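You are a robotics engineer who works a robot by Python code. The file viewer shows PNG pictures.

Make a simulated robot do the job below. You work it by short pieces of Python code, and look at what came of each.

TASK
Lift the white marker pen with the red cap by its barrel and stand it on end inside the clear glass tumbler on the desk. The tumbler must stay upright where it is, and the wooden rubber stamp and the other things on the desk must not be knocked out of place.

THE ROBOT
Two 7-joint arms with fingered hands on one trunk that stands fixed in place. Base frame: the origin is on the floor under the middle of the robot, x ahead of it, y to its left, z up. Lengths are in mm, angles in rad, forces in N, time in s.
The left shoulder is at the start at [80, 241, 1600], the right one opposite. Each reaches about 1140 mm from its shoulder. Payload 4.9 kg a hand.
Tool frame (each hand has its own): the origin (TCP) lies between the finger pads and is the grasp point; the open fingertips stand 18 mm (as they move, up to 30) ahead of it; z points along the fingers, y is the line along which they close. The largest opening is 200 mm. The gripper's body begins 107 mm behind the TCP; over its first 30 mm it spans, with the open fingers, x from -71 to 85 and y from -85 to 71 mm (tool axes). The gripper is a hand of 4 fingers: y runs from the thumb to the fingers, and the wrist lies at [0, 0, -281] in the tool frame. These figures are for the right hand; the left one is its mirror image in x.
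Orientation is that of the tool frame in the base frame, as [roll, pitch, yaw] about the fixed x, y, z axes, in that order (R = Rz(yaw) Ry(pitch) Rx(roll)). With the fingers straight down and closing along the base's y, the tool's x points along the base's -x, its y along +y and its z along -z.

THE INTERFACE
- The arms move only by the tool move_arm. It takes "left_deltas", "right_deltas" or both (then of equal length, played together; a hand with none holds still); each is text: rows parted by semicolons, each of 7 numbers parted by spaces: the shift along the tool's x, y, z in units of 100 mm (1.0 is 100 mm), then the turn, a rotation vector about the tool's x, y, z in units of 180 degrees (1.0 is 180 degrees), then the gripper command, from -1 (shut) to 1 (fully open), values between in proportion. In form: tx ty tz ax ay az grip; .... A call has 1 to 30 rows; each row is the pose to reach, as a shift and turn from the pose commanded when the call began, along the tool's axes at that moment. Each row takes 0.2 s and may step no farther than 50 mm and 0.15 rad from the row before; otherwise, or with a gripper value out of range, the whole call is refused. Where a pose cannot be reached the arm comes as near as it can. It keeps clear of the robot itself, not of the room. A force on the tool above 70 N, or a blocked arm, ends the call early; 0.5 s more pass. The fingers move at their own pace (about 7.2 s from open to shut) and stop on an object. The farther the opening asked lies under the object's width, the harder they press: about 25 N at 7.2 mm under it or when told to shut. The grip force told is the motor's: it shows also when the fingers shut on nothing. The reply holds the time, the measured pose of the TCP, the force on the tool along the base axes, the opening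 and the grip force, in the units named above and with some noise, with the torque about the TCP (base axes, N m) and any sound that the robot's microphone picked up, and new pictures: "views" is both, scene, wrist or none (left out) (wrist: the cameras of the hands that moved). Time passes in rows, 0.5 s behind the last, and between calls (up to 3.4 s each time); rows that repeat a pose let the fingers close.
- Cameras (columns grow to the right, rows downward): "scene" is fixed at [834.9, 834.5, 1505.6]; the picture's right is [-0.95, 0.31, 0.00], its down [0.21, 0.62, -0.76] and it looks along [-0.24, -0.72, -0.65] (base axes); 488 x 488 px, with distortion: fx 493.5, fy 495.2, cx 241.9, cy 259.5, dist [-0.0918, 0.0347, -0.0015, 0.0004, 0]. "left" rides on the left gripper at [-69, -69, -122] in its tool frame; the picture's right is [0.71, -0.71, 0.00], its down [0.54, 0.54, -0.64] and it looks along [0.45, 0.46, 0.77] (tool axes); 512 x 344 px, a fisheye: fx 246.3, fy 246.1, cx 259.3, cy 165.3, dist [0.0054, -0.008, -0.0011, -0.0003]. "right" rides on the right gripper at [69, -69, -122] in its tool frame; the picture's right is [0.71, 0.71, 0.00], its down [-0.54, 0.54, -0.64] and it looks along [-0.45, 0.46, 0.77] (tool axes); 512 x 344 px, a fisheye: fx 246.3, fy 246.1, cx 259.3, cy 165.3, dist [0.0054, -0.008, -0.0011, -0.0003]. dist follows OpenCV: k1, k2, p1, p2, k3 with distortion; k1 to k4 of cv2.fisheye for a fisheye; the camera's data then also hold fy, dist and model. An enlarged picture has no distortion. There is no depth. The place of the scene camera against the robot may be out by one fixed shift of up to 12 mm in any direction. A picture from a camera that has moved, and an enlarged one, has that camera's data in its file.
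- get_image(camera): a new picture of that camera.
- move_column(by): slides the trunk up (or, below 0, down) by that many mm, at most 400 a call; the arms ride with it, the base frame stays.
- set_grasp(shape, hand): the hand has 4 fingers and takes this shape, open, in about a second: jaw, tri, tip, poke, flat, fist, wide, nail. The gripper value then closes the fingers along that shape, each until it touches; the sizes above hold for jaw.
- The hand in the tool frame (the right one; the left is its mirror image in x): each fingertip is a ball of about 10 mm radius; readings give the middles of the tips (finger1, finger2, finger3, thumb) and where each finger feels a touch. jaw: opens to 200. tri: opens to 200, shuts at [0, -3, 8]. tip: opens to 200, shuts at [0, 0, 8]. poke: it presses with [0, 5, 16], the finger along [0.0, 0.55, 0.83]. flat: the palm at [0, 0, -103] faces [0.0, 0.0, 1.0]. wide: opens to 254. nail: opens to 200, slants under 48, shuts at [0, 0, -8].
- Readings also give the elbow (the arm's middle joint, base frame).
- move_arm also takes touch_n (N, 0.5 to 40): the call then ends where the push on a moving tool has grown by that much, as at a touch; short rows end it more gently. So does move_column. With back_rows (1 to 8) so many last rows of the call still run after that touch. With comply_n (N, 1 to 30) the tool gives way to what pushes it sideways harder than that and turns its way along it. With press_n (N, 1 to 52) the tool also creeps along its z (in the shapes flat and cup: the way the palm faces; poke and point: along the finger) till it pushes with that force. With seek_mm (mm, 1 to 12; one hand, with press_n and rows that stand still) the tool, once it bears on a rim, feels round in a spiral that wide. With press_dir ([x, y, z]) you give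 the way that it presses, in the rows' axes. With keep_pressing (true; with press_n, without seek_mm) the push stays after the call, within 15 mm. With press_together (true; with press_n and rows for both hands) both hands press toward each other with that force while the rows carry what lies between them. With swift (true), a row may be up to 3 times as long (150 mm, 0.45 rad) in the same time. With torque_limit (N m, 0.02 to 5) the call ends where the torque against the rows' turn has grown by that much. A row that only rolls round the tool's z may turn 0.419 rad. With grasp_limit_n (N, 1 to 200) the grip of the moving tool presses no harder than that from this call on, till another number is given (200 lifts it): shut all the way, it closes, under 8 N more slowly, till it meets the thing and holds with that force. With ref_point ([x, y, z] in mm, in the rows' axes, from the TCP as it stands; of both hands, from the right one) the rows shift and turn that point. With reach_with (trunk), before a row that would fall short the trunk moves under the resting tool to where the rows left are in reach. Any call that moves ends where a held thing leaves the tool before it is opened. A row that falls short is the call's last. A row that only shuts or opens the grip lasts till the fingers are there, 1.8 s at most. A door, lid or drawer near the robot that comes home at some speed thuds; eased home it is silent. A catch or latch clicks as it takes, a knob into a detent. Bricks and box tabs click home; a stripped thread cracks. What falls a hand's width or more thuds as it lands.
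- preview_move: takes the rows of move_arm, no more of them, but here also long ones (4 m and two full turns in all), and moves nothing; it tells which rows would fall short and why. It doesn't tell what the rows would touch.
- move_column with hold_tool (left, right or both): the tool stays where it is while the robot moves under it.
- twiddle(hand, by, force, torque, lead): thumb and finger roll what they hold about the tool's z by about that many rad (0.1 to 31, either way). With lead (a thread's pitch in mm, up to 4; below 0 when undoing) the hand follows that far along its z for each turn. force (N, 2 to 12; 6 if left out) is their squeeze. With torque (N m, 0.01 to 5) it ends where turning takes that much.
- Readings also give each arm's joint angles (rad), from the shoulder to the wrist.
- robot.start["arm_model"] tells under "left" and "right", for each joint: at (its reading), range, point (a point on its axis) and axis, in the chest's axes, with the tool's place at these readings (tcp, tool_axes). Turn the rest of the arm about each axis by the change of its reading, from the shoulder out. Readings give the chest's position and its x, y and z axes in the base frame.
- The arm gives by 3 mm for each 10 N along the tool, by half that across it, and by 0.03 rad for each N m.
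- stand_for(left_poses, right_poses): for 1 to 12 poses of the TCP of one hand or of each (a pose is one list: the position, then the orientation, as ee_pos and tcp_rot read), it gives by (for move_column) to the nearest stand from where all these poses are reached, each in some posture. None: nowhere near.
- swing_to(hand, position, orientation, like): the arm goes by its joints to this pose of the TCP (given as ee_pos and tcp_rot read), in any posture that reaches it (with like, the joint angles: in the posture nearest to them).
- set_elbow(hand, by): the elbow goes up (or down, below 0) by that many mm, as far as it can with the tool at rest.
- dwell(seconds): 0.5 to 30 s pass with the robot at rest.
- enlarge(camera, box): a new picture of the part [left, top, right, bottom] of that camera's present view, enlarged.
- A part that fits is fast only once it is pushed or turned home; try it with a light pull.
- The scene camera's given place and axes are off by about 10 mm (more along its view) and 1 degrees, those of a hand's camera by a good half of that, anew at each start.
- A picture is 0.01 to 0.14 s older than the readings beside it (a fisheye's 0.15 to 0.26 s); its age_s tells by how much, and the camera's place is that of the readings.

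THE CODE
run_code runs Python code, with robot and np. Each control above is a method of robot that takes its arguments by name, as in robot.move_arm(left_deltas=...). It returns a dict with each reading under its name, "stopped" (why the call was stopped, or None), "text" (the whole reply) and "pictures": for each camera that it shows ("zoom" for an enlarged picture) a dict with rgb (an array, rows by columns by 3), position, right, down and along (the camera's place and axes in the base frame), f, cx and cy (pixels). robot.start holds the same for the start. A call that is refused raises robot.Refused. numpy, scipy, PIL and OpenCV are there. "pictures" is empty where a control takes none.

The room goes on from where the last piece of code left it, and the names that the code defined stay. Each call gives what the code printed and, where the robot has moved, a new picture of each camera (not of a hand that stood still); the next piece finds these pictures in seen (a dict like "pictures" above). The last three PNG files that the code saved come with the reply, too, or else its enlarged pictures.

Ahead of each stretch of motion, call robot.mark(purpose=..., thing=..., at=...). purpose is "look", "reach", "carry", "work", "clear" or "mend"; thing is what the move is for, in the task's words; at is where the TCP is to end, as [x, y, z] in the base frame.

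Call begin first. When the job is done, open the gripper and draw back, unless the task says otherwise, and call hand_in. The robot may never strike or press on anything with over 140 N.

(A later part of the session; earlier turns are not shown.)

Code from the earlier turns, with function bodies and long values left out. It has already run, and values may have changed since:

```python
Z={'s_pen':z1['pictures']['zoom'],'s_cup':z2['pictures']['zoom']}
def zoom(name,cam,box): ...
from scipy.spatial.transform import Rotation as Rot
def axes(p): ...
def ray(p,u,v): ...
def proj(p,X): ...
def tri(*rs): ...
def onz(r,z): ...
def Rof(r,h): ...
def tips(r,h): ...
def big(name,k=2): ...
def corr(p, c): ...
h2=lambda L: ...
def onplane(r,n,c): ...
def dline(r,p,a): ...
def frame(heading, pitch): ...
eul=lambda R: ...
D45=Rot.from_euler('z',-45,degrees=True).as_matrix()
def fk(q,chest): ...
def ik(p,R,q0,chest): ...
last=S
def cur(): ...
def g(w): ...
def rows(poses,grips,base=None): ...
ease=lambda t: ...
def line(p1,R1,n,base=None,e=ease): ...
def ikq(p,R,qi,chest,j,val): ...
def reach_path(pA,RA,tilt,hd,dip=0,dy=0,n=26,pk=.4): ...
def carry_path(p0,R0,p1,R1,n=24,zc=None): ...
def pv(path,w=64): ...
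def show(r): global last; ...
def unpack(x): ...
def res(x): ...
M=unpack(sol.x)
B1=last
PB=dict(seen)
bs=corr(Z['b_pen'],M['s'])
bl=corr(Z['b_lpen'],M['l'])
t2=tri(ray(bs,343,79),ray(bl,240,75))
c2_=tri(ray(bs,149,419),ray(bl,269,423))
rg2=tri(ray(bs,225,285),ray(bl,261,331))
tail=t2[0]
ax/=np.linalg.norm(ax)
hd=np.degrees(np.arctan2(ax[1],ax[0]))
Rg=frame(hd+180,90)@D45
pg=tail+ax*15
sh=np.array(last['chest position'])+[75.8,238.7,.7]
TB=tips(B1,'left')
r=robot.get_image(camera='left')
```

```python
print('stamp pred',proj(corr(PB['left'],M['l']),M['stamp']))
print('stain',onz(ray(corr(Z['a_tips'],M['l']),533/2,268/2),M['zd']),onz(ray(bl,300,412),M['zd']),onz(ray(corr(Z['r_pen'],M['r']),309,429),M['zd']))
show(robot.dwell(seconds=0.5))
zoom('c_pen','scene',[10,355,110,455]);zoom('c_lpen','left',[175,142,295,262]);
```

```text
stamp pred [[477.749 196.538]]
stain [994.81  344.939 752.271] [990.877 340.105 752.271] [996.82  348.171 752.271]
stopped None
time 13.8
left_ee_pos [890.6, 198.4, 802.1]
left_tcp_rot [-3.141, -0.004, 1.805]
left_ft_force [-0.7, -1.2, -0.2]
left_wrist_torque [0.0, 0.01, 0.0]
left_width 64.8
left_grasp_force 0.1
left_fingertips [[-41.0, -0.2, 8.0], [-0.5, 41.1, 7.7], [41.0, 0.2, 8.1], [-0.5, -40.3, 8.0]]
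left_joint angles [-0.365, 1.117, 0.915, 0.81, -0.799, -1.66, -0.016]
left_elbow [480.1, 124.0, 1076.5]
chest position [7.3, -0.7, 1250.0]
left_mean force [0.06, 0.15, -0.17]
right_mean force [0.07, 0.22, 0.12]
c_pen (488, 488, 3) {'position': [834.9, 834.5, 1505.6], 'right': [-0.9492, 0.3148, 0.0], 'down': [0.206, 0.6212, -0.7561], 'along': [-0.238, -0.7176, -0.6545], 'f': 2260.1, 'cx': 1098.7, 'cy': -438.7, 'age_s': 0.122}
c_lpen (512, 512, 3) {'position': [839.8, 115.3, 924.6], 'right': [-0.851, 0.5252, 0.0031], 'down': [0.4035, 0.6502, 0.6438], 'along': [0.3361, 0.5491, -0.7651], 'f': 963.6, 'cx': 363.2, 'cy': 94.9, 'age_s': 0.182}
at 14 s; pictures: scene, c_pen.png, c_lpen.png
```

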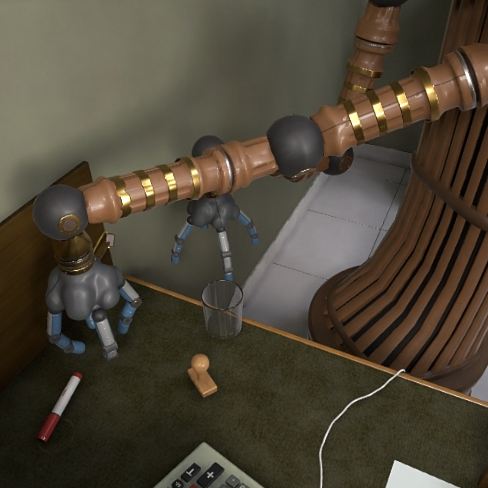

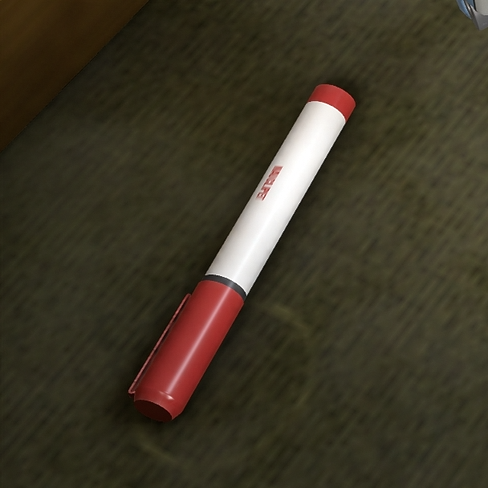

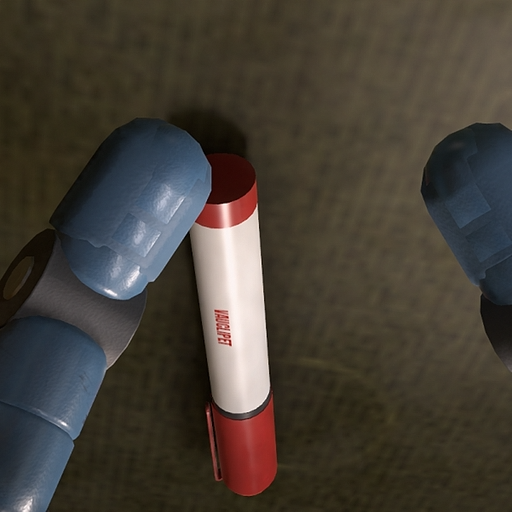

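```python
bs=corr(Z['c_pen'],M['s']);bl=corr(Z['c_lpen'],M['l'])
rs=[ray(bs,334,99),ray(bl,222.5,179),ray(bs,154,411),ray(bl,250,478)]
print(tri(*rs[:2]),tri(*rs[2:]))
for r_ in rs: print(onz(r_,761))
```

```text
(array([946.518, 241.337, 758.505]), [0.4, 0.4]) (array([1018.918,  354.431,  759.468]), [0.4, 0.4])
[946.495 243.082 761.   ]
[944.29  239.475 761.   ]
[1018.178  355.663  761.   ]
[1017.608  352.281  761.   ]
at 14 s; pictures: none, as the robot has not moved
```

```python
tail=np.array([946.,241.2,760.]);hd=57.4;ax=np.array([np.cos(np.radians(hd)),np.sin(np.radians(hd)),0])
Rg=Rot.from_rotvec(-ax*np.radians(5.2)).as_matrix()@frame(hd+180,90)@D45
G=tail+ax*16+[0,0,3.1]
pg=G-8*Rg[:,2];W=pg-281*Rg[:,2]
print(pg,W,np.linalg.norm(W-sh+[0,0,150]))
print(robot.stand_for(left_poses=[pg.tolist()+eul(Rg)])['text'])
assert np.linalg.norm(W-sh+[0,0,150])<855
robot.mark(purpose='reach',thing='white marker pen with the red cap',at=pg.round(1).tolist())
show(robot.move_column(by=-150,hold_tool='left'))
p0,R0=cur()
path=line(pg+[0,0,12],Rg,8)
path=[(np.r_[p[:2],p0[2]+(pg[2]+12-p0[2])*ease(max(0,(k+1-3)/5))],R) for k,(p,R) in enumerate(path)]
t=pv(path+[(pg-[0,0,4],Rg)]);print(t)
if t.startswith('every') and last['stopped'] is None:
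    show(robot.move_arm(left_deltas=rows(path,g(64))))
```

```text
[954.01  255.07  771.067] [ 932.554  268.791 1050.911] 851.5723531704649
by: None
stopped None
time 16.7
left_ee_pos [891.9, 199.7, 802.2]
left_tcp_rot [-3.141, -0.004, 1.805]
left_ft_force [-0.2, -0.4, 0.5]
left_wrist_torque [0.0, -0.01, 0.02]
left_width 64.8
left_grasp_force 0.1
left_fingertips [[-41.0, -0.2, 8.0], [-0.5, 41.1, 7.7], [41.0, 0.2, 8.1], [-0.5, -40.3, 8.0]]
left_joint angles [-0.386, 1.255, 0.866, 0.925, -0.866, -1.876, -0.075]
left_elbow [493.2, 106.7, 987.2]
chest position [5.1, -0.5, 1100.4]
every row is in reach
stopped None
time 18.8
left_ee_pos [955.6, 254.1, 783.1]
left_tcp_rot [3.075, 0.066, 1.777]
left_ft_force [0.4, 0.1, -0.8]
left_wrist_torque [0.0, 0.06, -0.03]
left_width 64.8
left_grasp_force 0.0
left_fingertips [[-41.0, -0.2, 8.0], [-0.5, 41.1, 7.7], [41.0, 0.2, 8.1], [-0.5, -40.3, 8.0]]
left_joint angles [-0.175, 1.356, 0.876, 0.562, -0.794, -1.658, -0.037]
left_elbow [521.9, 196.8, 1030.4]
chest position [5.3, -0.2, 1100.3]
left joints allow a turn about the tool's z of [3.142, -2.967]
at 19 s; pictures: scene, right, left
```

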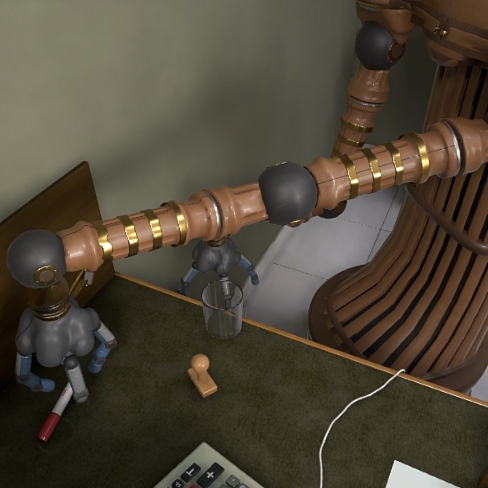

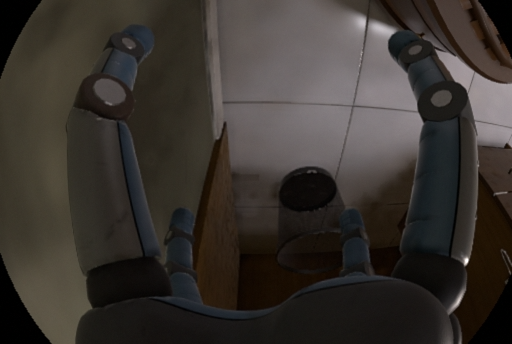

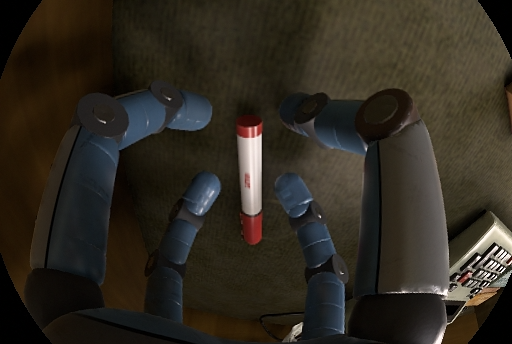

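```python
zoom('d_lpen','left',[175,105,325,255]);big('d_lpen');zoom('d_pen','scene',[5,335,125,455]);big('d_pen')
dl=corr(Z['d_lpen'],M['l']);print(proj(dl,[tail,tail+134*ax])*2, proj(corr(Z['d_pen'],M['s']),[tail,tail+134*ax])*2)
```

```text
d_lpen (512, 512, 3) {'position': [891.3, 178.3, 903.5], 'right': [-0.8339, 0.5444, -0.0909], 'down': [0.3707, 0.6744, 0.6386], 'along': [0.409, 0.4988, -0.7642], 'f': 776.0, 'cx': 289.8, 'cy': 202.5, 'age_s': 0.181}
d_pen (488, 488, 3) {'position': [834.9, 834.5, 1505.6], 'right': [-0.9492, 0.3148, 0.0], 'down': [0.206, 0.6212, -0.7561], 'along': [-0.238, -0.7176, -0.6545], 'f': 1890.0, 'cx': 939.1, 'cy': -288.2, 'age_s': 0.088}
[[519.531 134.795]
 [544.17  894.038]] [[601.606 318.736]
 [299.158 840.704]]
at 19 s; pictures: d_lpen.png, d_pen.png
```

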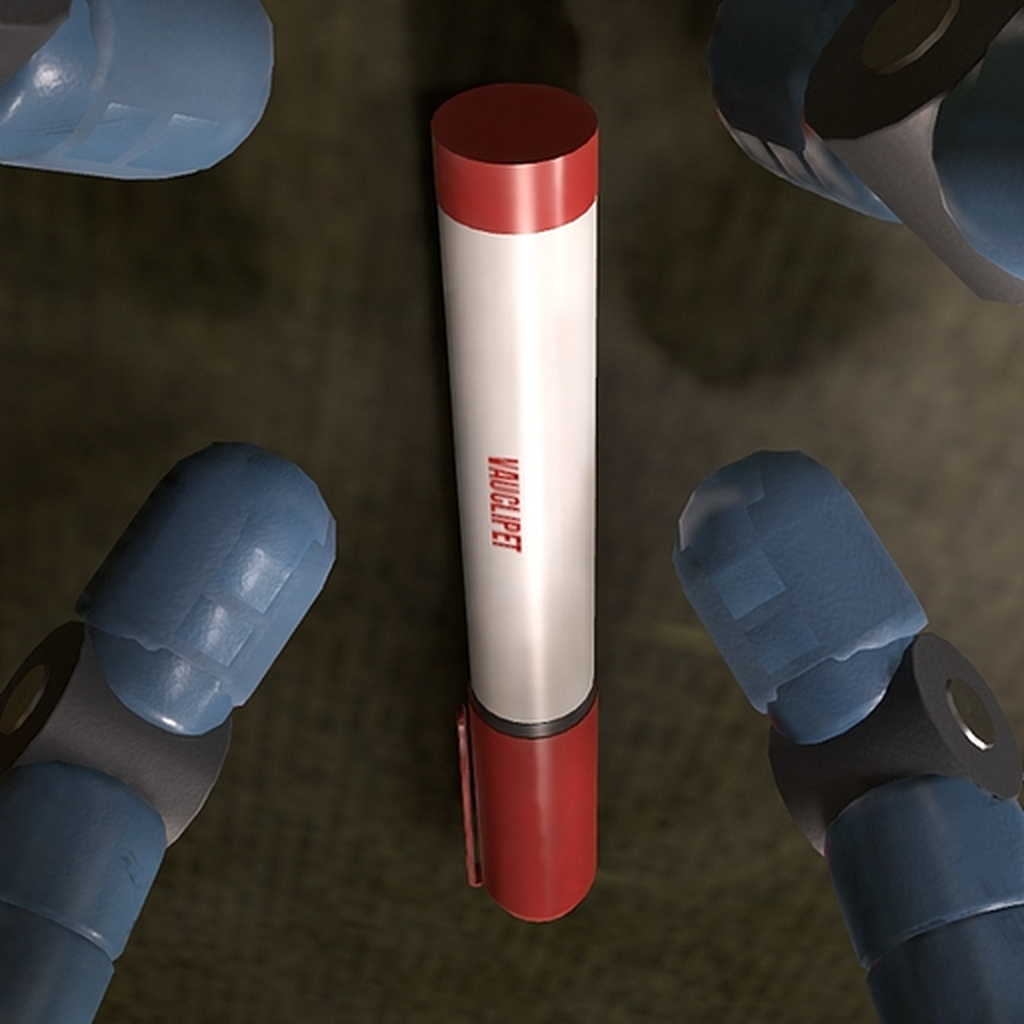

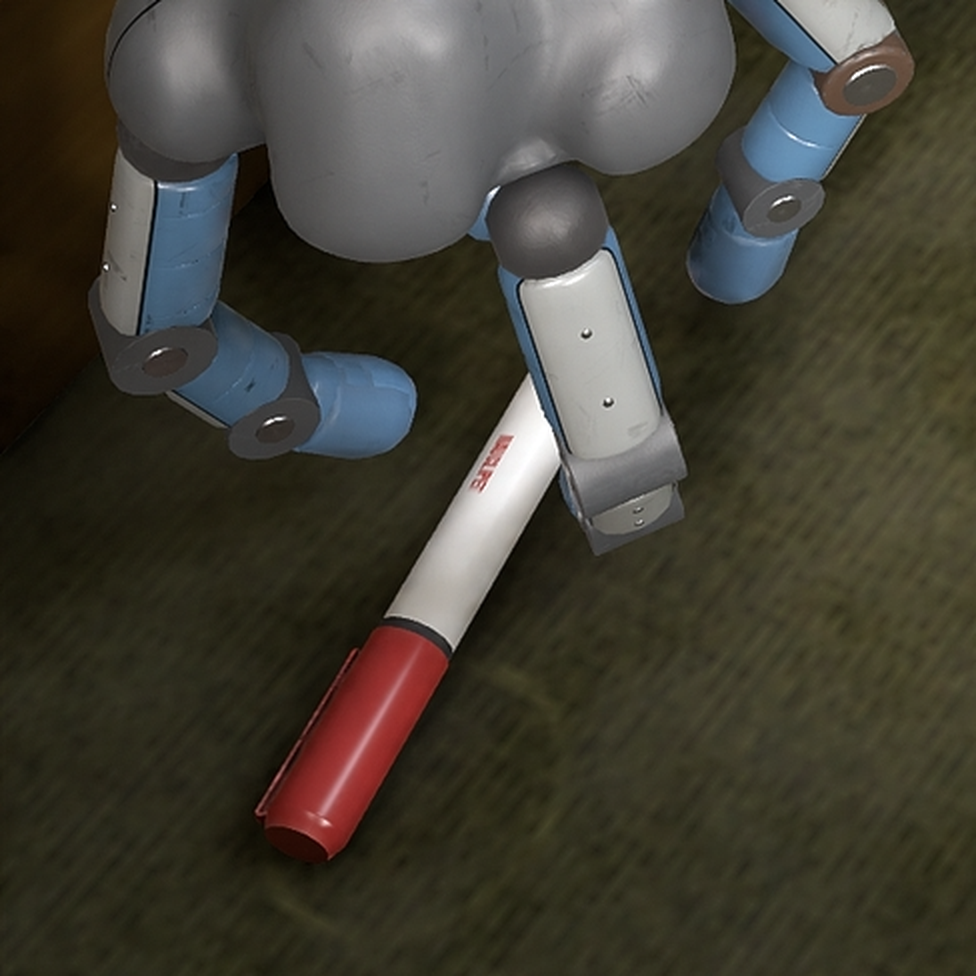

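```python
tail=onz(ray(dl,516/2,123/2),760.);print(tail)
G=tail+ax*17+[0,0,3.1];pg=G-8*Rg[:,2]
path=[(np.r_[pg[:2],z],Rg) for z in (780,776.5,774,772.5,771.5,770.5,769.5,768.5,767.5,766.5)]
show(robot.move_arm(left_deltas=rows(path,g(46)),touch_n=3))
print(tips(last,'left'))
```

```text
[945.563 239.92  760.   ]
stopped stopped in row 9 (left hand): the force on the tool changed by as much as was asked; the commanded pose now lies on the row's line, as far along as the tool got
time 21.1
left_ee_pos [951.8, 254.6, 770.5]
left_tcp_rot [3.079, 0.065, 1.787]
left_ft_force [1.1, -0.8, 1.8]
left_wrist_torque [-0.02, 0.02, -0.01]
left_width 46.4
left_grasp_force 0.1
left_fingertips [[-31.3, -0.2, 8.0], [0.3, 31.9, 7.9], [31.6, 0.0, 8.3], [0.0, -33.2, 8.1]]
left_joint angles [-0.178, 1.337, 0.876, 0.576, -0.789, -1.651, -0.033]
left_elbow [517.5, 193.2, 1024.2]
chest position [5.0, -0.2, 1100.4]
left_touch [None, None, [30.2, -6.2, 18.8], [5.6, -34.8, 18.7]]
left joints allow a turn about the tool's z of [3.142, -2.967]
stopped in row 9 (left hand) the force on the tool changed by as much as was asked; the commanded pose now lies on the row's line, as far along as the tool got
[[958.906 223.65  764.553]
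 [983.397 261.455 764.604]
 [945.658 284.985 760.181]
 [920.073 246.956 760.361]]
at 21 s; pictures: scene, left
```

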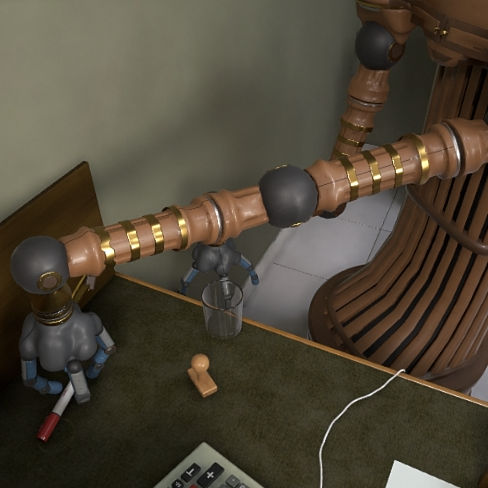

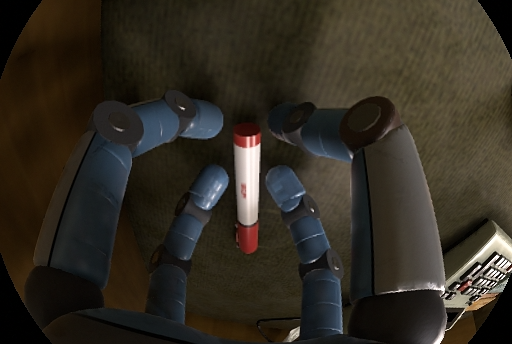

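```python
p0,R0=cur()
t_=onz(ray(corr(seen['left'],M['l']),247,129.5),758.8);print('tail',t_,'e',(p0+8*R0[:,2]-t_)@ax)
e_=(p0+8*R0[:,2]-t_)@ax
p1=p0+[0,0,.5]+ax*np.clip(17.5-e_,0,3)
show(robot.move_arm(left_deltas=rows([(p1,R0)]*4,[g(46),-1,-1,-1]),grasp_limit_n=12))
zoom('e_lpen','left',[165,90,335,260]);big('e_lpen')
```

```text
tail [945.044 241.83  758.8  ] e 14.384846517740982
stopped None
time 23.1
left_ee_pos [954.5, 256.9, 771.8]
left_tcp_rot [3.079, 0.067, 1.787]
left_ft_force [0.2, -0.2, 1.9]
left_wrist_torque [0.02, -0.02, -0.01]
left_width 25.5
left_grasp_force 5.3
left_fingertips [[-17.2, 3.4, 6.0], [-1.5, 18.3, 6.0], [18.8, -1.9, 5.5], [-0.7, -19.1, 6.8]]
left_joint angles [-0.169, 1.344, 0.876, 0.557, -0.787, -1.644, -0.028]
left_elbow [520.6, 196.1, 1028.8]
chest position [5.1, -0.1, 1100.4]
left_mean force [0.21, 0.48, 1.07]
left_touch [[-12.2, -1.1, 9.9], [3.2, 13.8, 10.3], [13.7, 2.8, 9.4], [-4.5, -15.2, 9.7]]
right_mean force [-0.12, -0.05, 0.09]
left joints allow a turn about the tool's z of [3.142, -2.967]
e_lpen (512, 512, 3) {'position': [892.8, 181.2, 895.5], 'right': [-0.839, 0.5362, -0.0927], 'down': [0.3625, 0.6778, 0.6397], 'along': [0.4058, 0.5031, -0.763], 'f': 673.6, 'cx': 286.4, 'cy': 224.0, 'age_s': 0.208}
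at 23 s; pictures: scene, left, e_lpen.png
```

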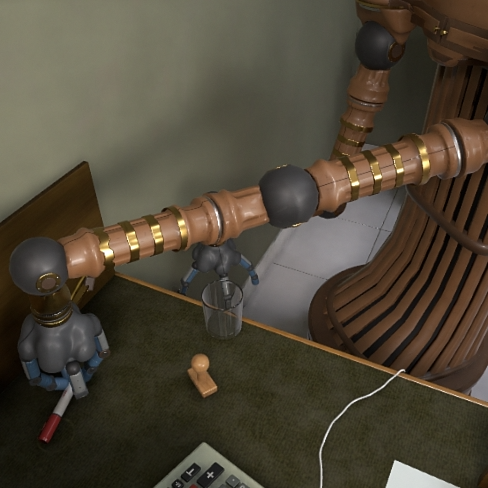

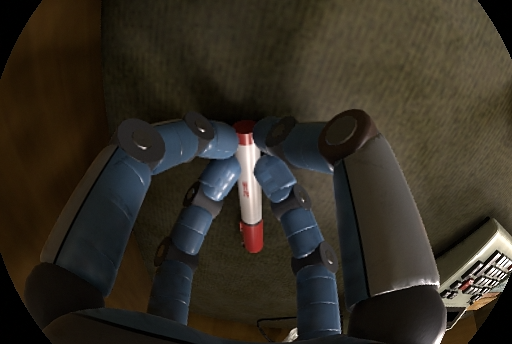

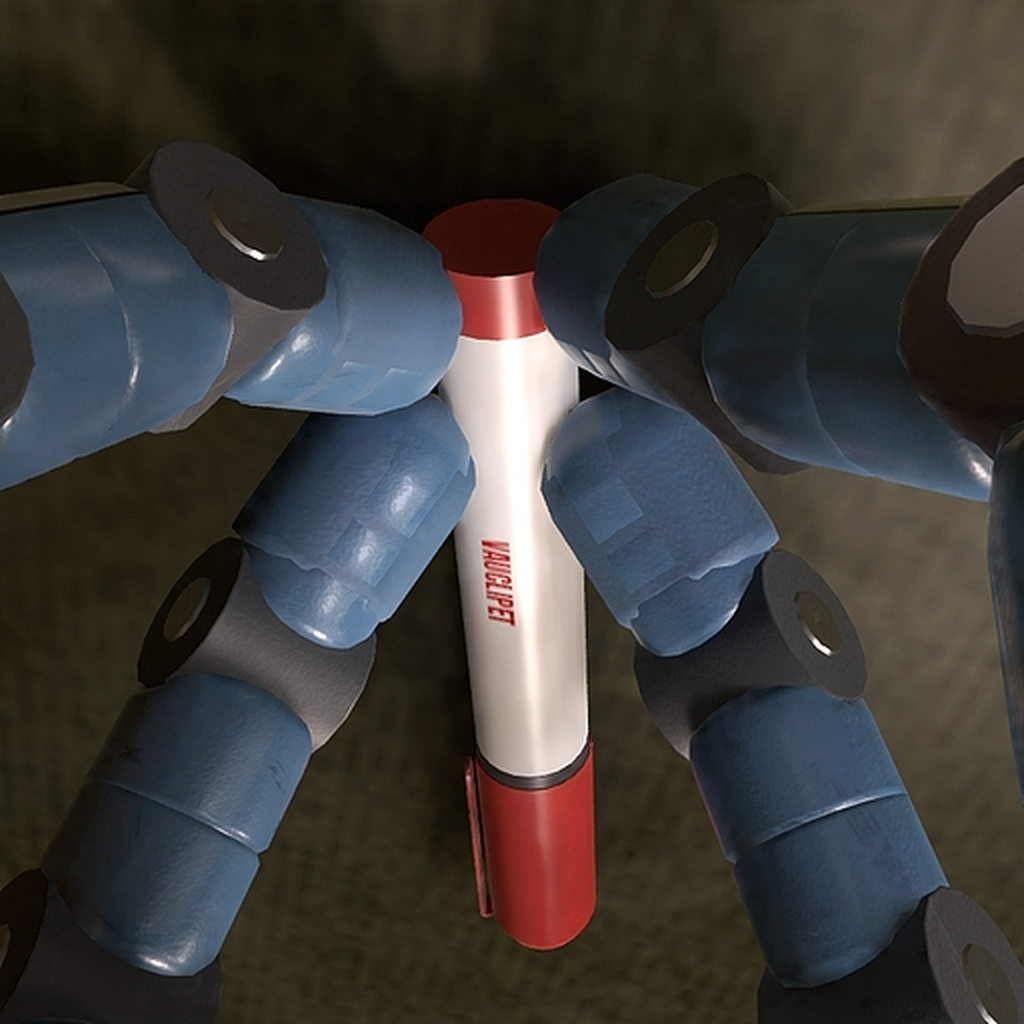

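```python
robot.mark(purpose='mend',thing='white marker pen with the red cap',at=[954.5,256.9,767.8])
p0,R0=cur()
dz=[0,-.8,-1.4,-1.7,-2.3,-2.9,-3.4,-3.7,-3.7,-3.7]
gr=[g(37)]*3+[-1]*7
show(robot.move_arm(left_deltas=rows([(p0+[0,0,d],R0) for d in dz],gr),grasp_limit_n=6))
print(tips(last,'left'))
zoom('e_lpen','left',[165,90,335,260]);big('e_lpen');zoom('e_pen','scene',[5,335,125,455]);big('e_pen')
```

```text
stopped None
time 26.7
left_ee_pos [954.6, 258.0, 769.7]
left_tcp_rot [3.079, 0.067, 1.787]
left_ft_force [-1.5, -0.9, 6.0]
left_wrist_torque [-0.02, 0.04, 0.05]
left_width 25.7
left_grasp_force 6.5
left_fingertips [[-21.0, 0.7, 8.2], [-0.7, 20.4, 6.9], [21.0, -0.8, 7.4], [-0.7, -19.1, 6.8]]
left_joint angles [-0.164, 1.346, 0.874, 0.545, -0.785, -1.639, -0.024]
left_elbow [521.4, 196.8, 1025.4]
chest position [4.5, -0.5, 1100.6]
left_mean force [-0.77, -1.19, 6.27]
left_touch [[-13.4, -2.9, 10.0], [4.3, 15.0, 8.9], [15.3, 4.2, 9.6], [-0.7, -15.7, 11.8]]
right_mean force [0.28, -0.3, -0.06]
left joints allow a turn about the tool's z of [3.142, -2.967]
[[960.395 237.263 762.984]
 [975.138 261.411 764.149]
 [949.884 277.907 760.875]
 [936.661 252.798 761.783]]
e_lpen (512, 512, 3) {'position': [893.8, 181.3, 892.1], 'right': [-0.8403, 0.5347, -0.0895], 'down': [0.3636, 0.6783, 0.6385], 'along': [0.4021, 0.504, -0.7644], 'f': 673.6, 'cx': 286.4, 'cy': 224.0, 'age_s': 0.202}
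e_pen (488, 488, 3) {'position': [834.9, 834.5, 1505.6], 'right': [-0.9492, 0.3148, 0.0], 'down': [0.206, 0.6212, -0.7561], 'along': [-0.238, -0.7176, -0.6545], 'f': 1890.0, 'cx': 939.1, 'cy': -288.2, 'age_s': 0.109}
at 27 s; pictures: scene, e_lpen.png, e_pen.png
```

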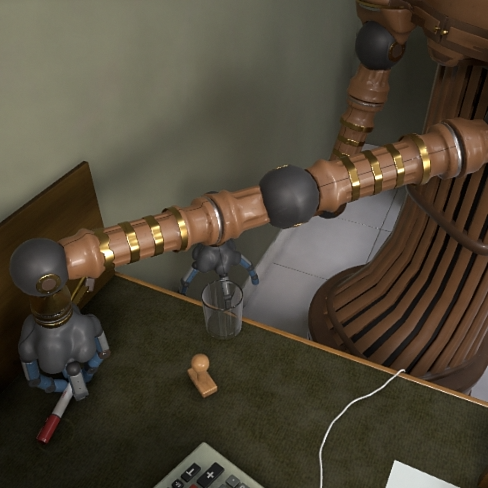

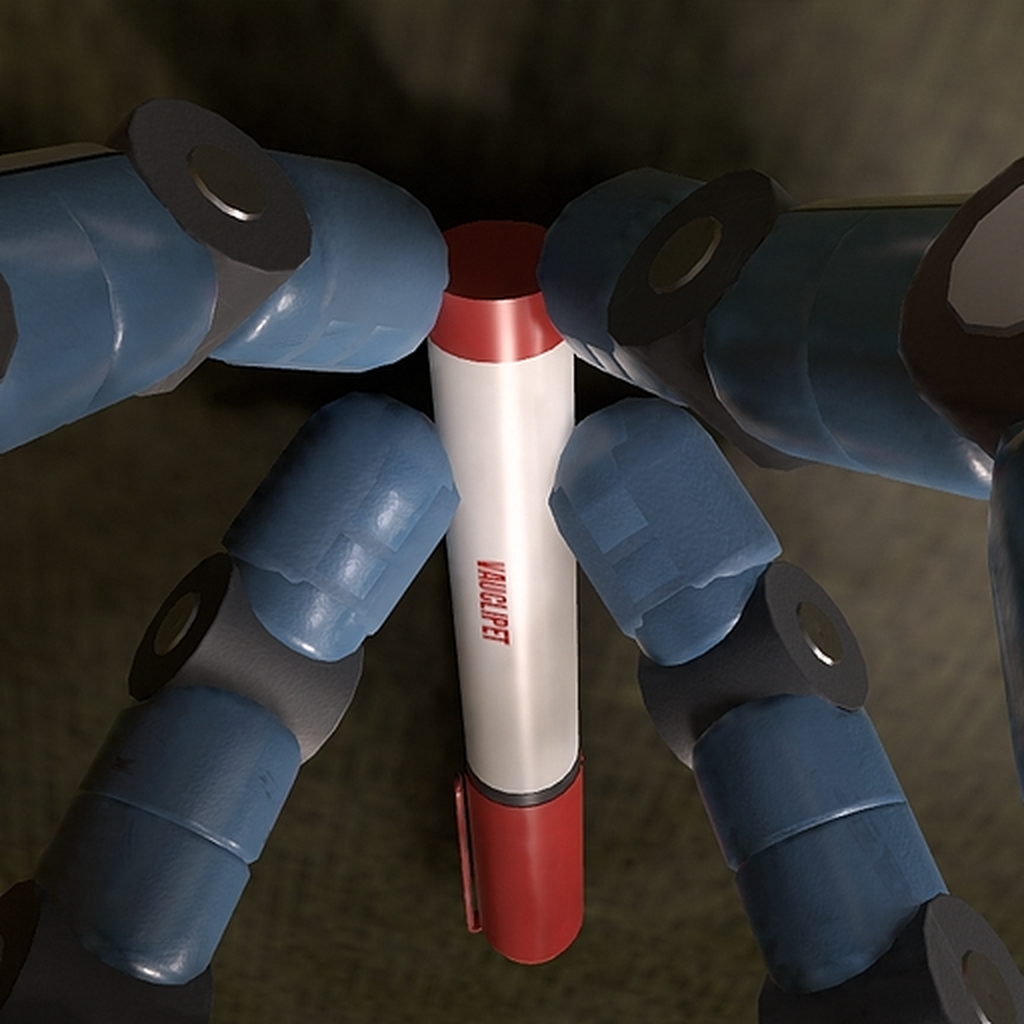

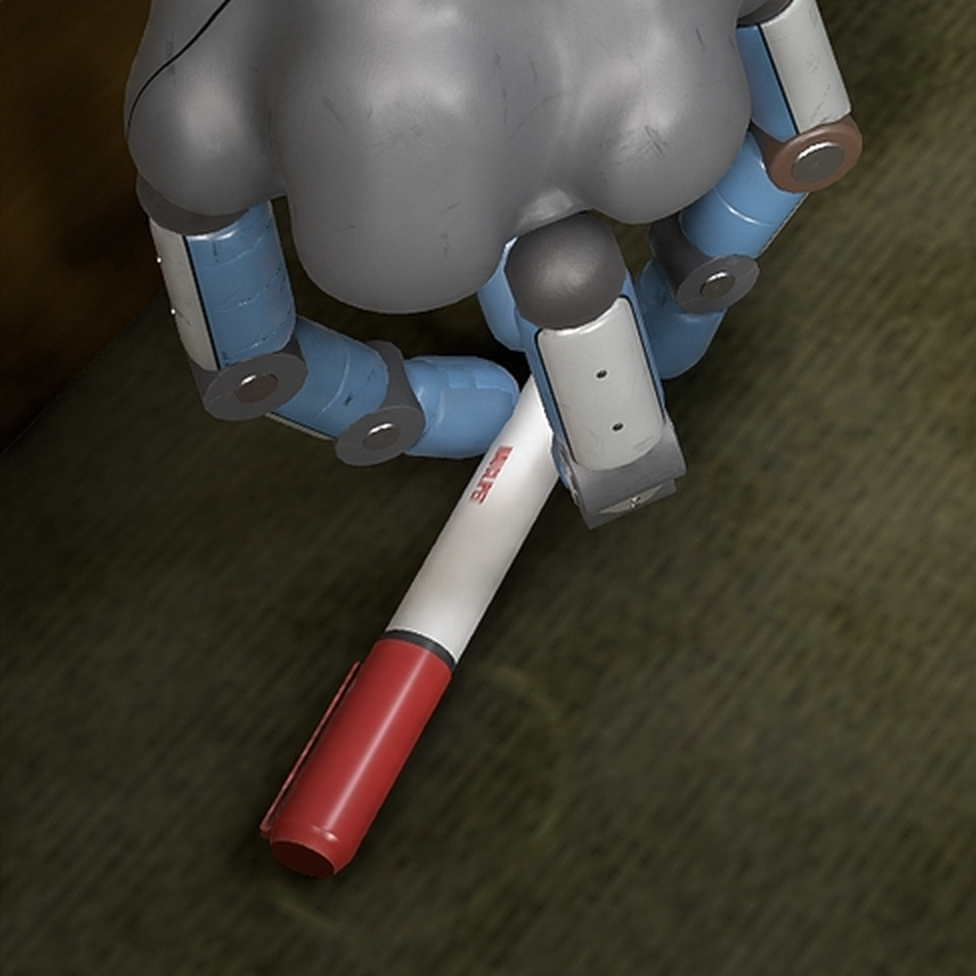

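```python
p0,R0=cur()
for up in (0,100,150):
  for h in (-40,-20,0,15):
    Rp=frame(h,0)@D45;pp=np.r_[M['cup'],985-up]-24*Rp[:,2]
    path=carry_path(p0,R0,pp,Rp,26)+[(pp-[0,0,d],Rp) for d in (35,70,105)]
    print(up,h,round(np.degrees(Rot.from_matrix(R0.T@Rp).magnitude())),pv(path,0))
```

```text
0 -40 113 every row is in reach
0 -20 124 left hand would fall short: row 25, 26, 27, 28, 29 (row 25: joint 2, 4, 6 at its end (1 is at the shoulder); short by 4.0 mm and 0.035 rad; another posture of the arm reaches the last pose; with reach
0 0 137 left hand would fall short: row 22, 23, 24, 25, 26, 27, 28, 29 (row 22: joint 4 at its end (1 is at the shoulder); short by 14.0 mm and 0.105 rad; another posture of the arm reaches the last pose; wit
0 15 147 left hand would fall short: row 21, 22, 23, 24, 25, 26, 27, 28 (row 21: joint 4 at its end (1 is at the shoulder); short by 12.0 mm and 0.087 rad; another posture of the arm reaches the last pose; wit
100 -40 113 every row is in reach
100 -20 124 every row is in reach
100 0 137 every row is in reach
100 15 147 every row is in reach
150 -40 113 every row is in reach
150 -20 124 every row is in reach
150 0 137 every row is in reach
150 15 147 every row is in reach
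at 27 s; pictures: scene
```

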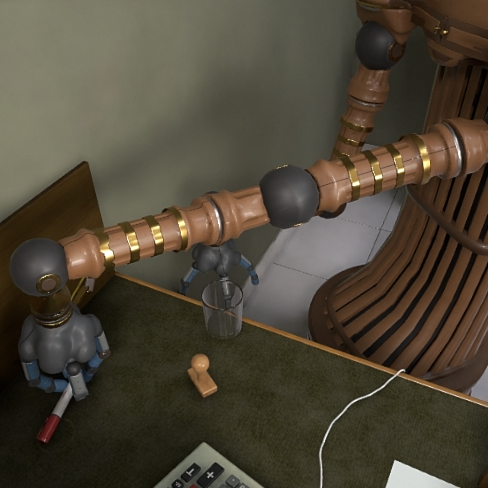

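```python
robot.mark(purpose='carry',thing='white marker pen with the red cap',at=[635,222,885])
show(robot.move_column(by=130))
zoom('f_lpen','left',[165,90,335,260]);big('f_lpen');zoom('f_pen','scene',[0,270,130,400]);big('f_pen')
```

```text
stopped None
time 28.9
left_ee_pos [954.8, 257.8, 896.0]
left_tcp_rot [3.081, 0.066, 1.785]
left_ft_force [-0.4, -0.3, -0.3]
left_wrist_torque [0.02, -0.02, 0.01]
left_width 25.7
left_grasp_force 6.1
left_fingertips [[-20.1, -0.7, 8.3], [-0.7, 20.4, 6.9], [21.0, -0.8, 7.4], [-0.9, -21.8, 7.6]]
left_joint angles [-0.168, 1.339, 0.876, 0.553, -0.785, -1.637, -0.028]
left_elbow [520.9, 196.8, 1152.0]
chest position [6.6, -0.3, 1230.3]
left_touch [[-14.5, -2.7, 9.1], [4.5, 14.7, 8.4], [16.5, 5.3, 10.1], [-3.0, -13.8, 10.6]]
f_lpen (512, 512, 3) {'position': [894.1, 180.3, 1018.6], 'right': [-0.8395, 0.5357, -0.0901], 'down': [0.3641, 0.678, 0.6386], 'along': [0.4032, 0.5033, -0.7642], 'f': 673.6, 'cx': 286.4, 'cy': 224.0, 'age_s': 0.206}
f_pen (488, 488, 3) {'position': [834.9, 834.5, 1505.6], 'right': [-0.9492, 0.3148, 0.0], 'down': [0.206, 0.6212, -0.7561], 'along': [-0.238, -0.7176, -0.6545], 'f': 1763.5, 'cx': 889.9, 'cy': -32.9, 'age_s': 0.112}
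at 29 s; pictures: scene, right, left, f_lpen.png, f_pen.png
```

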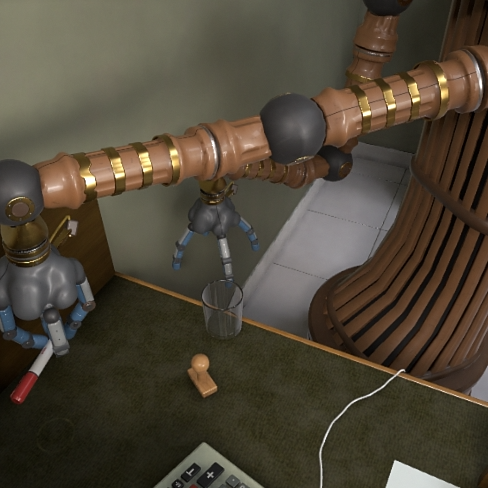

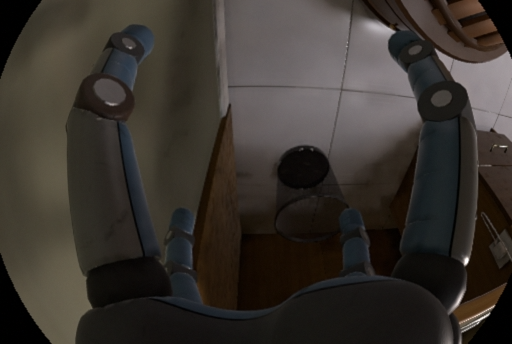

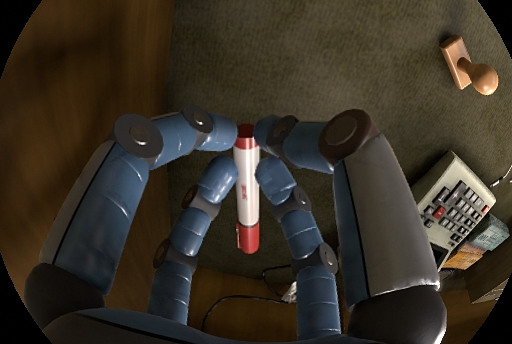

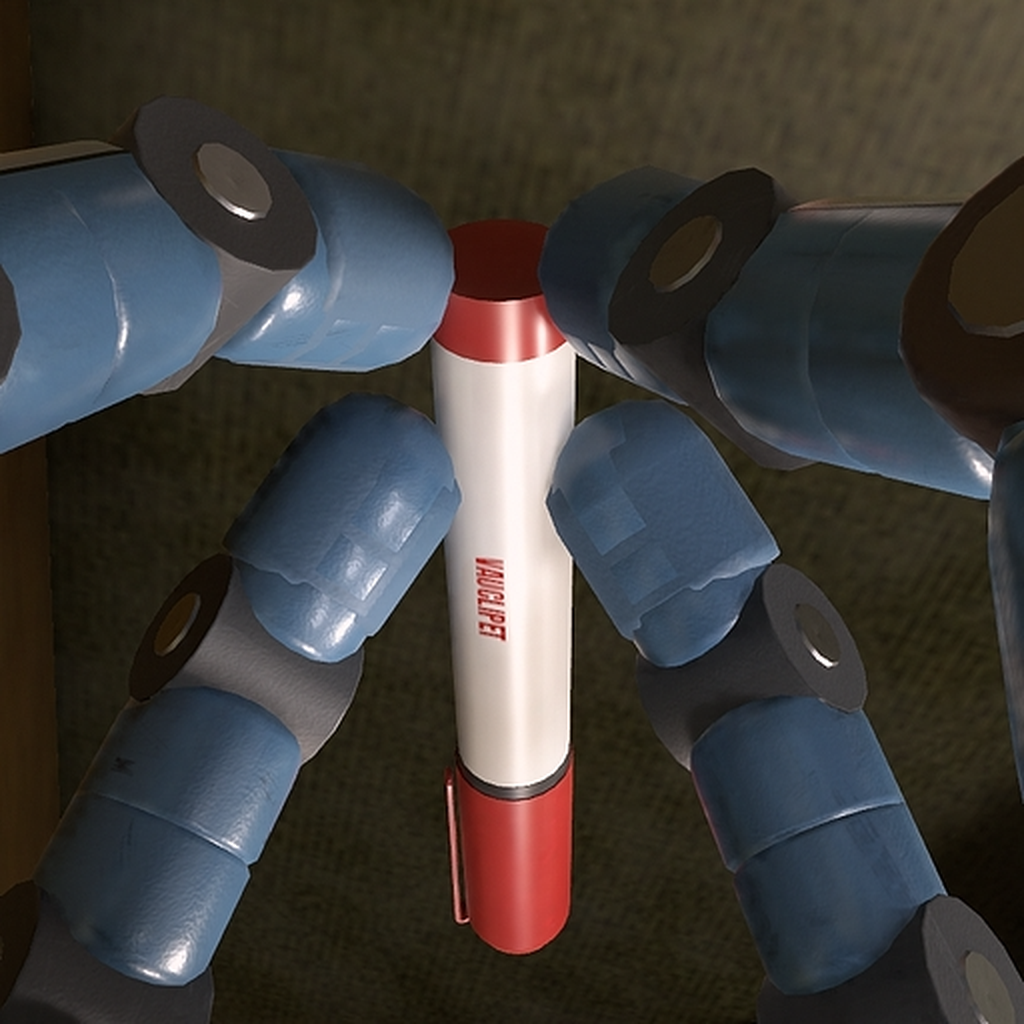

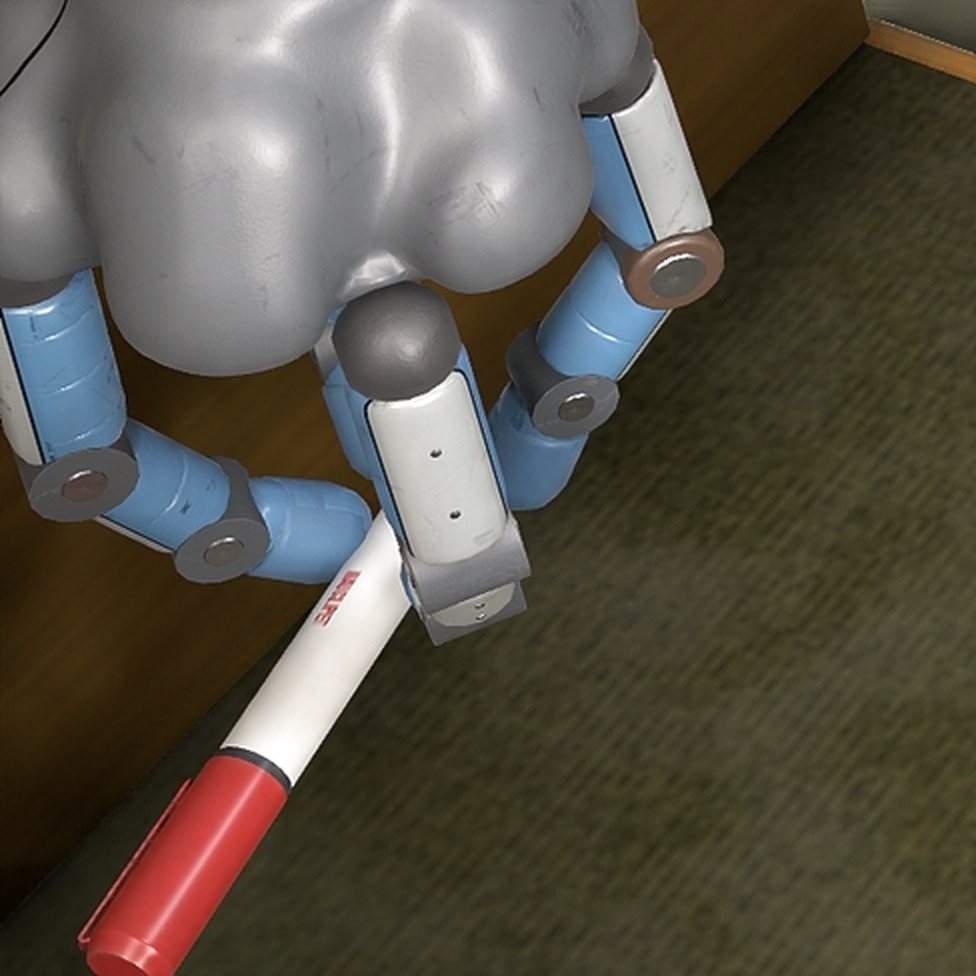

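```python
p0,R0=cur();fl=corr(Z['f_lpen'],M['l']);fs=corr(Z['f_pen'],M['s'])
capT=(tri(ray(fl,517/2,927/2),ray(fs,123/2,965/2))[0]-p0)@R0
ringT=(tri(ray(fl,514/2,762/2),ray(fs,257/2,768/2))[0]-p0)@R0
tailT=(onplane(ray(fl,501/2,260/2),R0[:,2],p0@R0[:,2]+11)-p0)@R0
print(tailT,ringT,capT,np.linalg.norm(capT-tailT),tri(ray(fl,517/2,927/2),ray(fs,123/2,965/2))[1])
JJ={}
for nm,(u,v),off in [('pip',(84,487),13),('dip',(222,552),12),('tip',(325,532),0)]:
    JJ[nm]=(onplane(ray(fs,u/2,v/2),R0[:,0],p0@R0[:,0]+off)-p0)@R0;print(nm,JJ[nm])
def fingerpts(dr=0):
    ch=np.array([[20.7+dr,7.3],[JJ['dip'][1]+dr*.85,JJ['dip'][2]],[JJ['pip'][1]+dr*.55,JJ['pip'][2]],[58,-107]]);rad=[10.5,12.5,14,15]
    P=[]
    for i in range(3):
        for t in np.linspace(0,1,15):
            r,z=ch[i]*(1-t)+ch[i+1]*t;a=rad[i]*(1-t)+rad[i+1]*t
            P+=[[r,0,z,a],[0,r,z,a]]
    return np.array(P)
def clear(p,R,dr=0):
    F=fingerpts(dr);X=p+F[:,:3]@R.T
    rr=np.linalg.norm(X[:,:2]-M['cup'],axis=1)
    return (np.hypot(rr-39,np.maximum(X[:,2]-842,0))-1.3-F[:,3]).min()
def placepose(h,off,zfoot,lean=0):
    u=(capT-tailT)/np.linalg.norm(capT-tailT)
    R=frame(h,0)@D45;a=R@u;w=np.cross(a,[0,0,-1]);R=Rot.from_rotvec(w/np.linalg.norm(w)*np.arcsin(np.linalg.norm(w))).as_matrix()@R
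    F=frame(h,0);R=Rot.from_rotvec(F[:,1]*np.radians(lean)).as_matrix()@R
    return np.r_[M['cup'],zfoot]+off*F[:,2]-R@capT,R
for off in (-18,-12,-6,0,6,12,18):
    print(off,[(zf,round(clear(*placepose(-30,off,zf)),1),round(clear(*placepose(-30,off,zf),dr=7),1)) for zf in (761,765,769)])
```

```text
[-12.097  -9.679  11.   ] [49.869 50.239  9.772] [83.166 84.77  10.647] 134.14812537219376 [1.7, 1.7]
pip [ 13.     60.393 -49.437]
dip [ 12.     40.702 -13.888]
tip [-0.    19.978  6.048]
-18 [(761, np.float64(0.2), np.float64(-2.2)), (765, np.float64(3.5), np.float64(1.2)), (769, np.float64(6.9), np.float64(4.6))]
-12 [(761, np.float64(-2.5), np.float64(-4.6)), (765, np.float64(0.9), np.float64(-1.3)), (769, np.float64(4.5), np.float64(2.1))]
-6 [(761, np.float64(-4.6), np.float64(-7.0)), (765, np.float64(-1.0), np.float64(-3.6)), (769, np.float64(2.7), np.float64(-0.0))]
0 [(761, np.float64(-6.5), np.float64(-8.9)), (765, np.float64(-2.8), np.float64(-5.3)), (769, np.float64(0.9), np.float64(-1.6))]
6 [(761, np.float64(-8.1), np.float64(-10.4)), (765, np.float64(-4.5), np.float64(-6.7)), (769, np.float64(-0.9), np.float64(-3.1))]
12 [(761, np.float64(-9.8), np.float64(-11.8)), (765, np.float64(-6.1), np.float64(-8.2)), (769, np.float64(-2.5), np.float64(-4.6))]
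18 [(761, np.float64(-11.3), np.float64(-13.0)), (765, np.float64(-7.7), np.float64(-9.6)), (769, np.float64(-4.1), np.float64(-6.0))]
at 29 s; pictures: none, as the robot has not moved
```

```python
H=-22
pp,Rp=placepose(H,-15,862)
rv=Rot.from_matrix(R0.T@Rp).as_rotvec();path=[];n=24
c1=p0+(pp-p0)*.33+[0,10,45];c2=p0+(pp-p0)*.8+[0,0,50]
for k in range(1,n+1):
    t=k/n;s=ease(t)
    path.append(((1-s)**3*p0+3*s*(1-s)**2*c1+3*s*s*(1-s)*c2+s**3*pp,R0@Rot.from_rotvec(rv*s).as_matrix()))
ok=True
for p,R in path[1::2]:
    c=p+R@capT;cam=p+R@[-69,-69,-122]
    print(p.round(),c.round(),(p-281*R[:,2]).round(),round((856-cam[0]+cam[1])/2**.5))
    ok&=c[2]>858 and (856-cam[0]+cam[1])/2**.5>45
t=pv(path+[(pp-[0,0,100],Rp)],0);print(t,ok)
if ok and t.startswith('every'):
    show(robot.move_arm(left_deltas=rows(path,-1)))
    zoom('g_s','scene',[140,185,305,350]);big('g_s');zoom('g_l','left',[145,110,355,320]);big('g_l')
```

```text
[948. 258. 900.] [1012.  358.  887.] [ 925.  281. 1179.] 108
[930. 257. 912.] [987. 360. 890.] [ 898.  303. 1187.] 124
[902. 255. 928.] [949. 360. 894.] [ 852.  334. 1193.] 150
[865. 252. 946.] [900. 355. 897.] [ 790.  367. 1192.] 186
[822. 247. 964.] [845. 343. 896.] [ 716.  394. 1179.] 229
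[777. 242. 978.] [790. 324. 893.] [ 635.  409. 1154.] 274
[734. 236. 988.] [741. 301. 888.] [ 556.  409. 1119.] 319
[696. 230. 992.] [701. 276. 881.] [ 487.  396. 1079.] 359
[667. 226. 991.] [672. 253. 875.] [ 434.  375. 1041.] 390
[646. 224. 987.] [654. 235. 868.] [ 397.  352. 1009.] 412
[635. 222. 983.] [644. 223. 864.] [377. 334. 988.] 424
[631. 222. 981.] [641. 219. 862.] [370. 327. 980.] 429
every row is in reach True
stopped None
time 37.8
left_ee_pos [629.8, 218.9, 979.9]
left_tcp_rot [-1.559, 0.788, -1.939]
left_ft_force [-0.7, 0.7, 0.1]
left_wrist_torque [0.01, 0.01, 0.0]
left_width 25.4
left_grasp_force 5.5
left_fingertips [[-20.1, -0.7, 8.3], [0.1, 20.4, 7.0], [20.0, 0.4, 6.5], [0.7, -20.0, 7.2]]
left_joint angles [0.827, -0.284, -0.459, 2.4, 0.984, -0.969, 1.484]
left_elbow [33.5, 161.6, 789.8]
chest position [2.6, 0.8, 1228.5]
left_touch [[-12.9, -2.9, 9.8], [4.6, 16.1, 9.7], [15.7, 4.8, 10.2], [-2.2, -13.3, 10.3]]
left joints allow a turn about the tool's z of [4.538, -1.571]
g_s (488, 488, 3) {'position': [834.9, 834.5, 1505.6], 'right': [-0.9492, 0.3148, 0.0], 'down': [0.206, 0.6212, -0.7561], 'along': [-0.238, -0.7176, -0.6545], 'f': 1449.6, 'cx': 301.7, 'cy': 219.9, 'age_s': 0.069}
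g_l (512, 512, 3) {'position': [515.7, 264.2, 1077.4], 'right': [-0.3691, -0.9294, -0.0044], 'down': [-0.5895, 0.2378, -0.772], 'along': [0.7185, -0.2823, -0.6356], 'f': 479.4, 'cx': 282.3, 'cy': 123.8, 'age_s': 0.195}
at 38 s; pictures: scene, left, g_s.png, g_l.png
```

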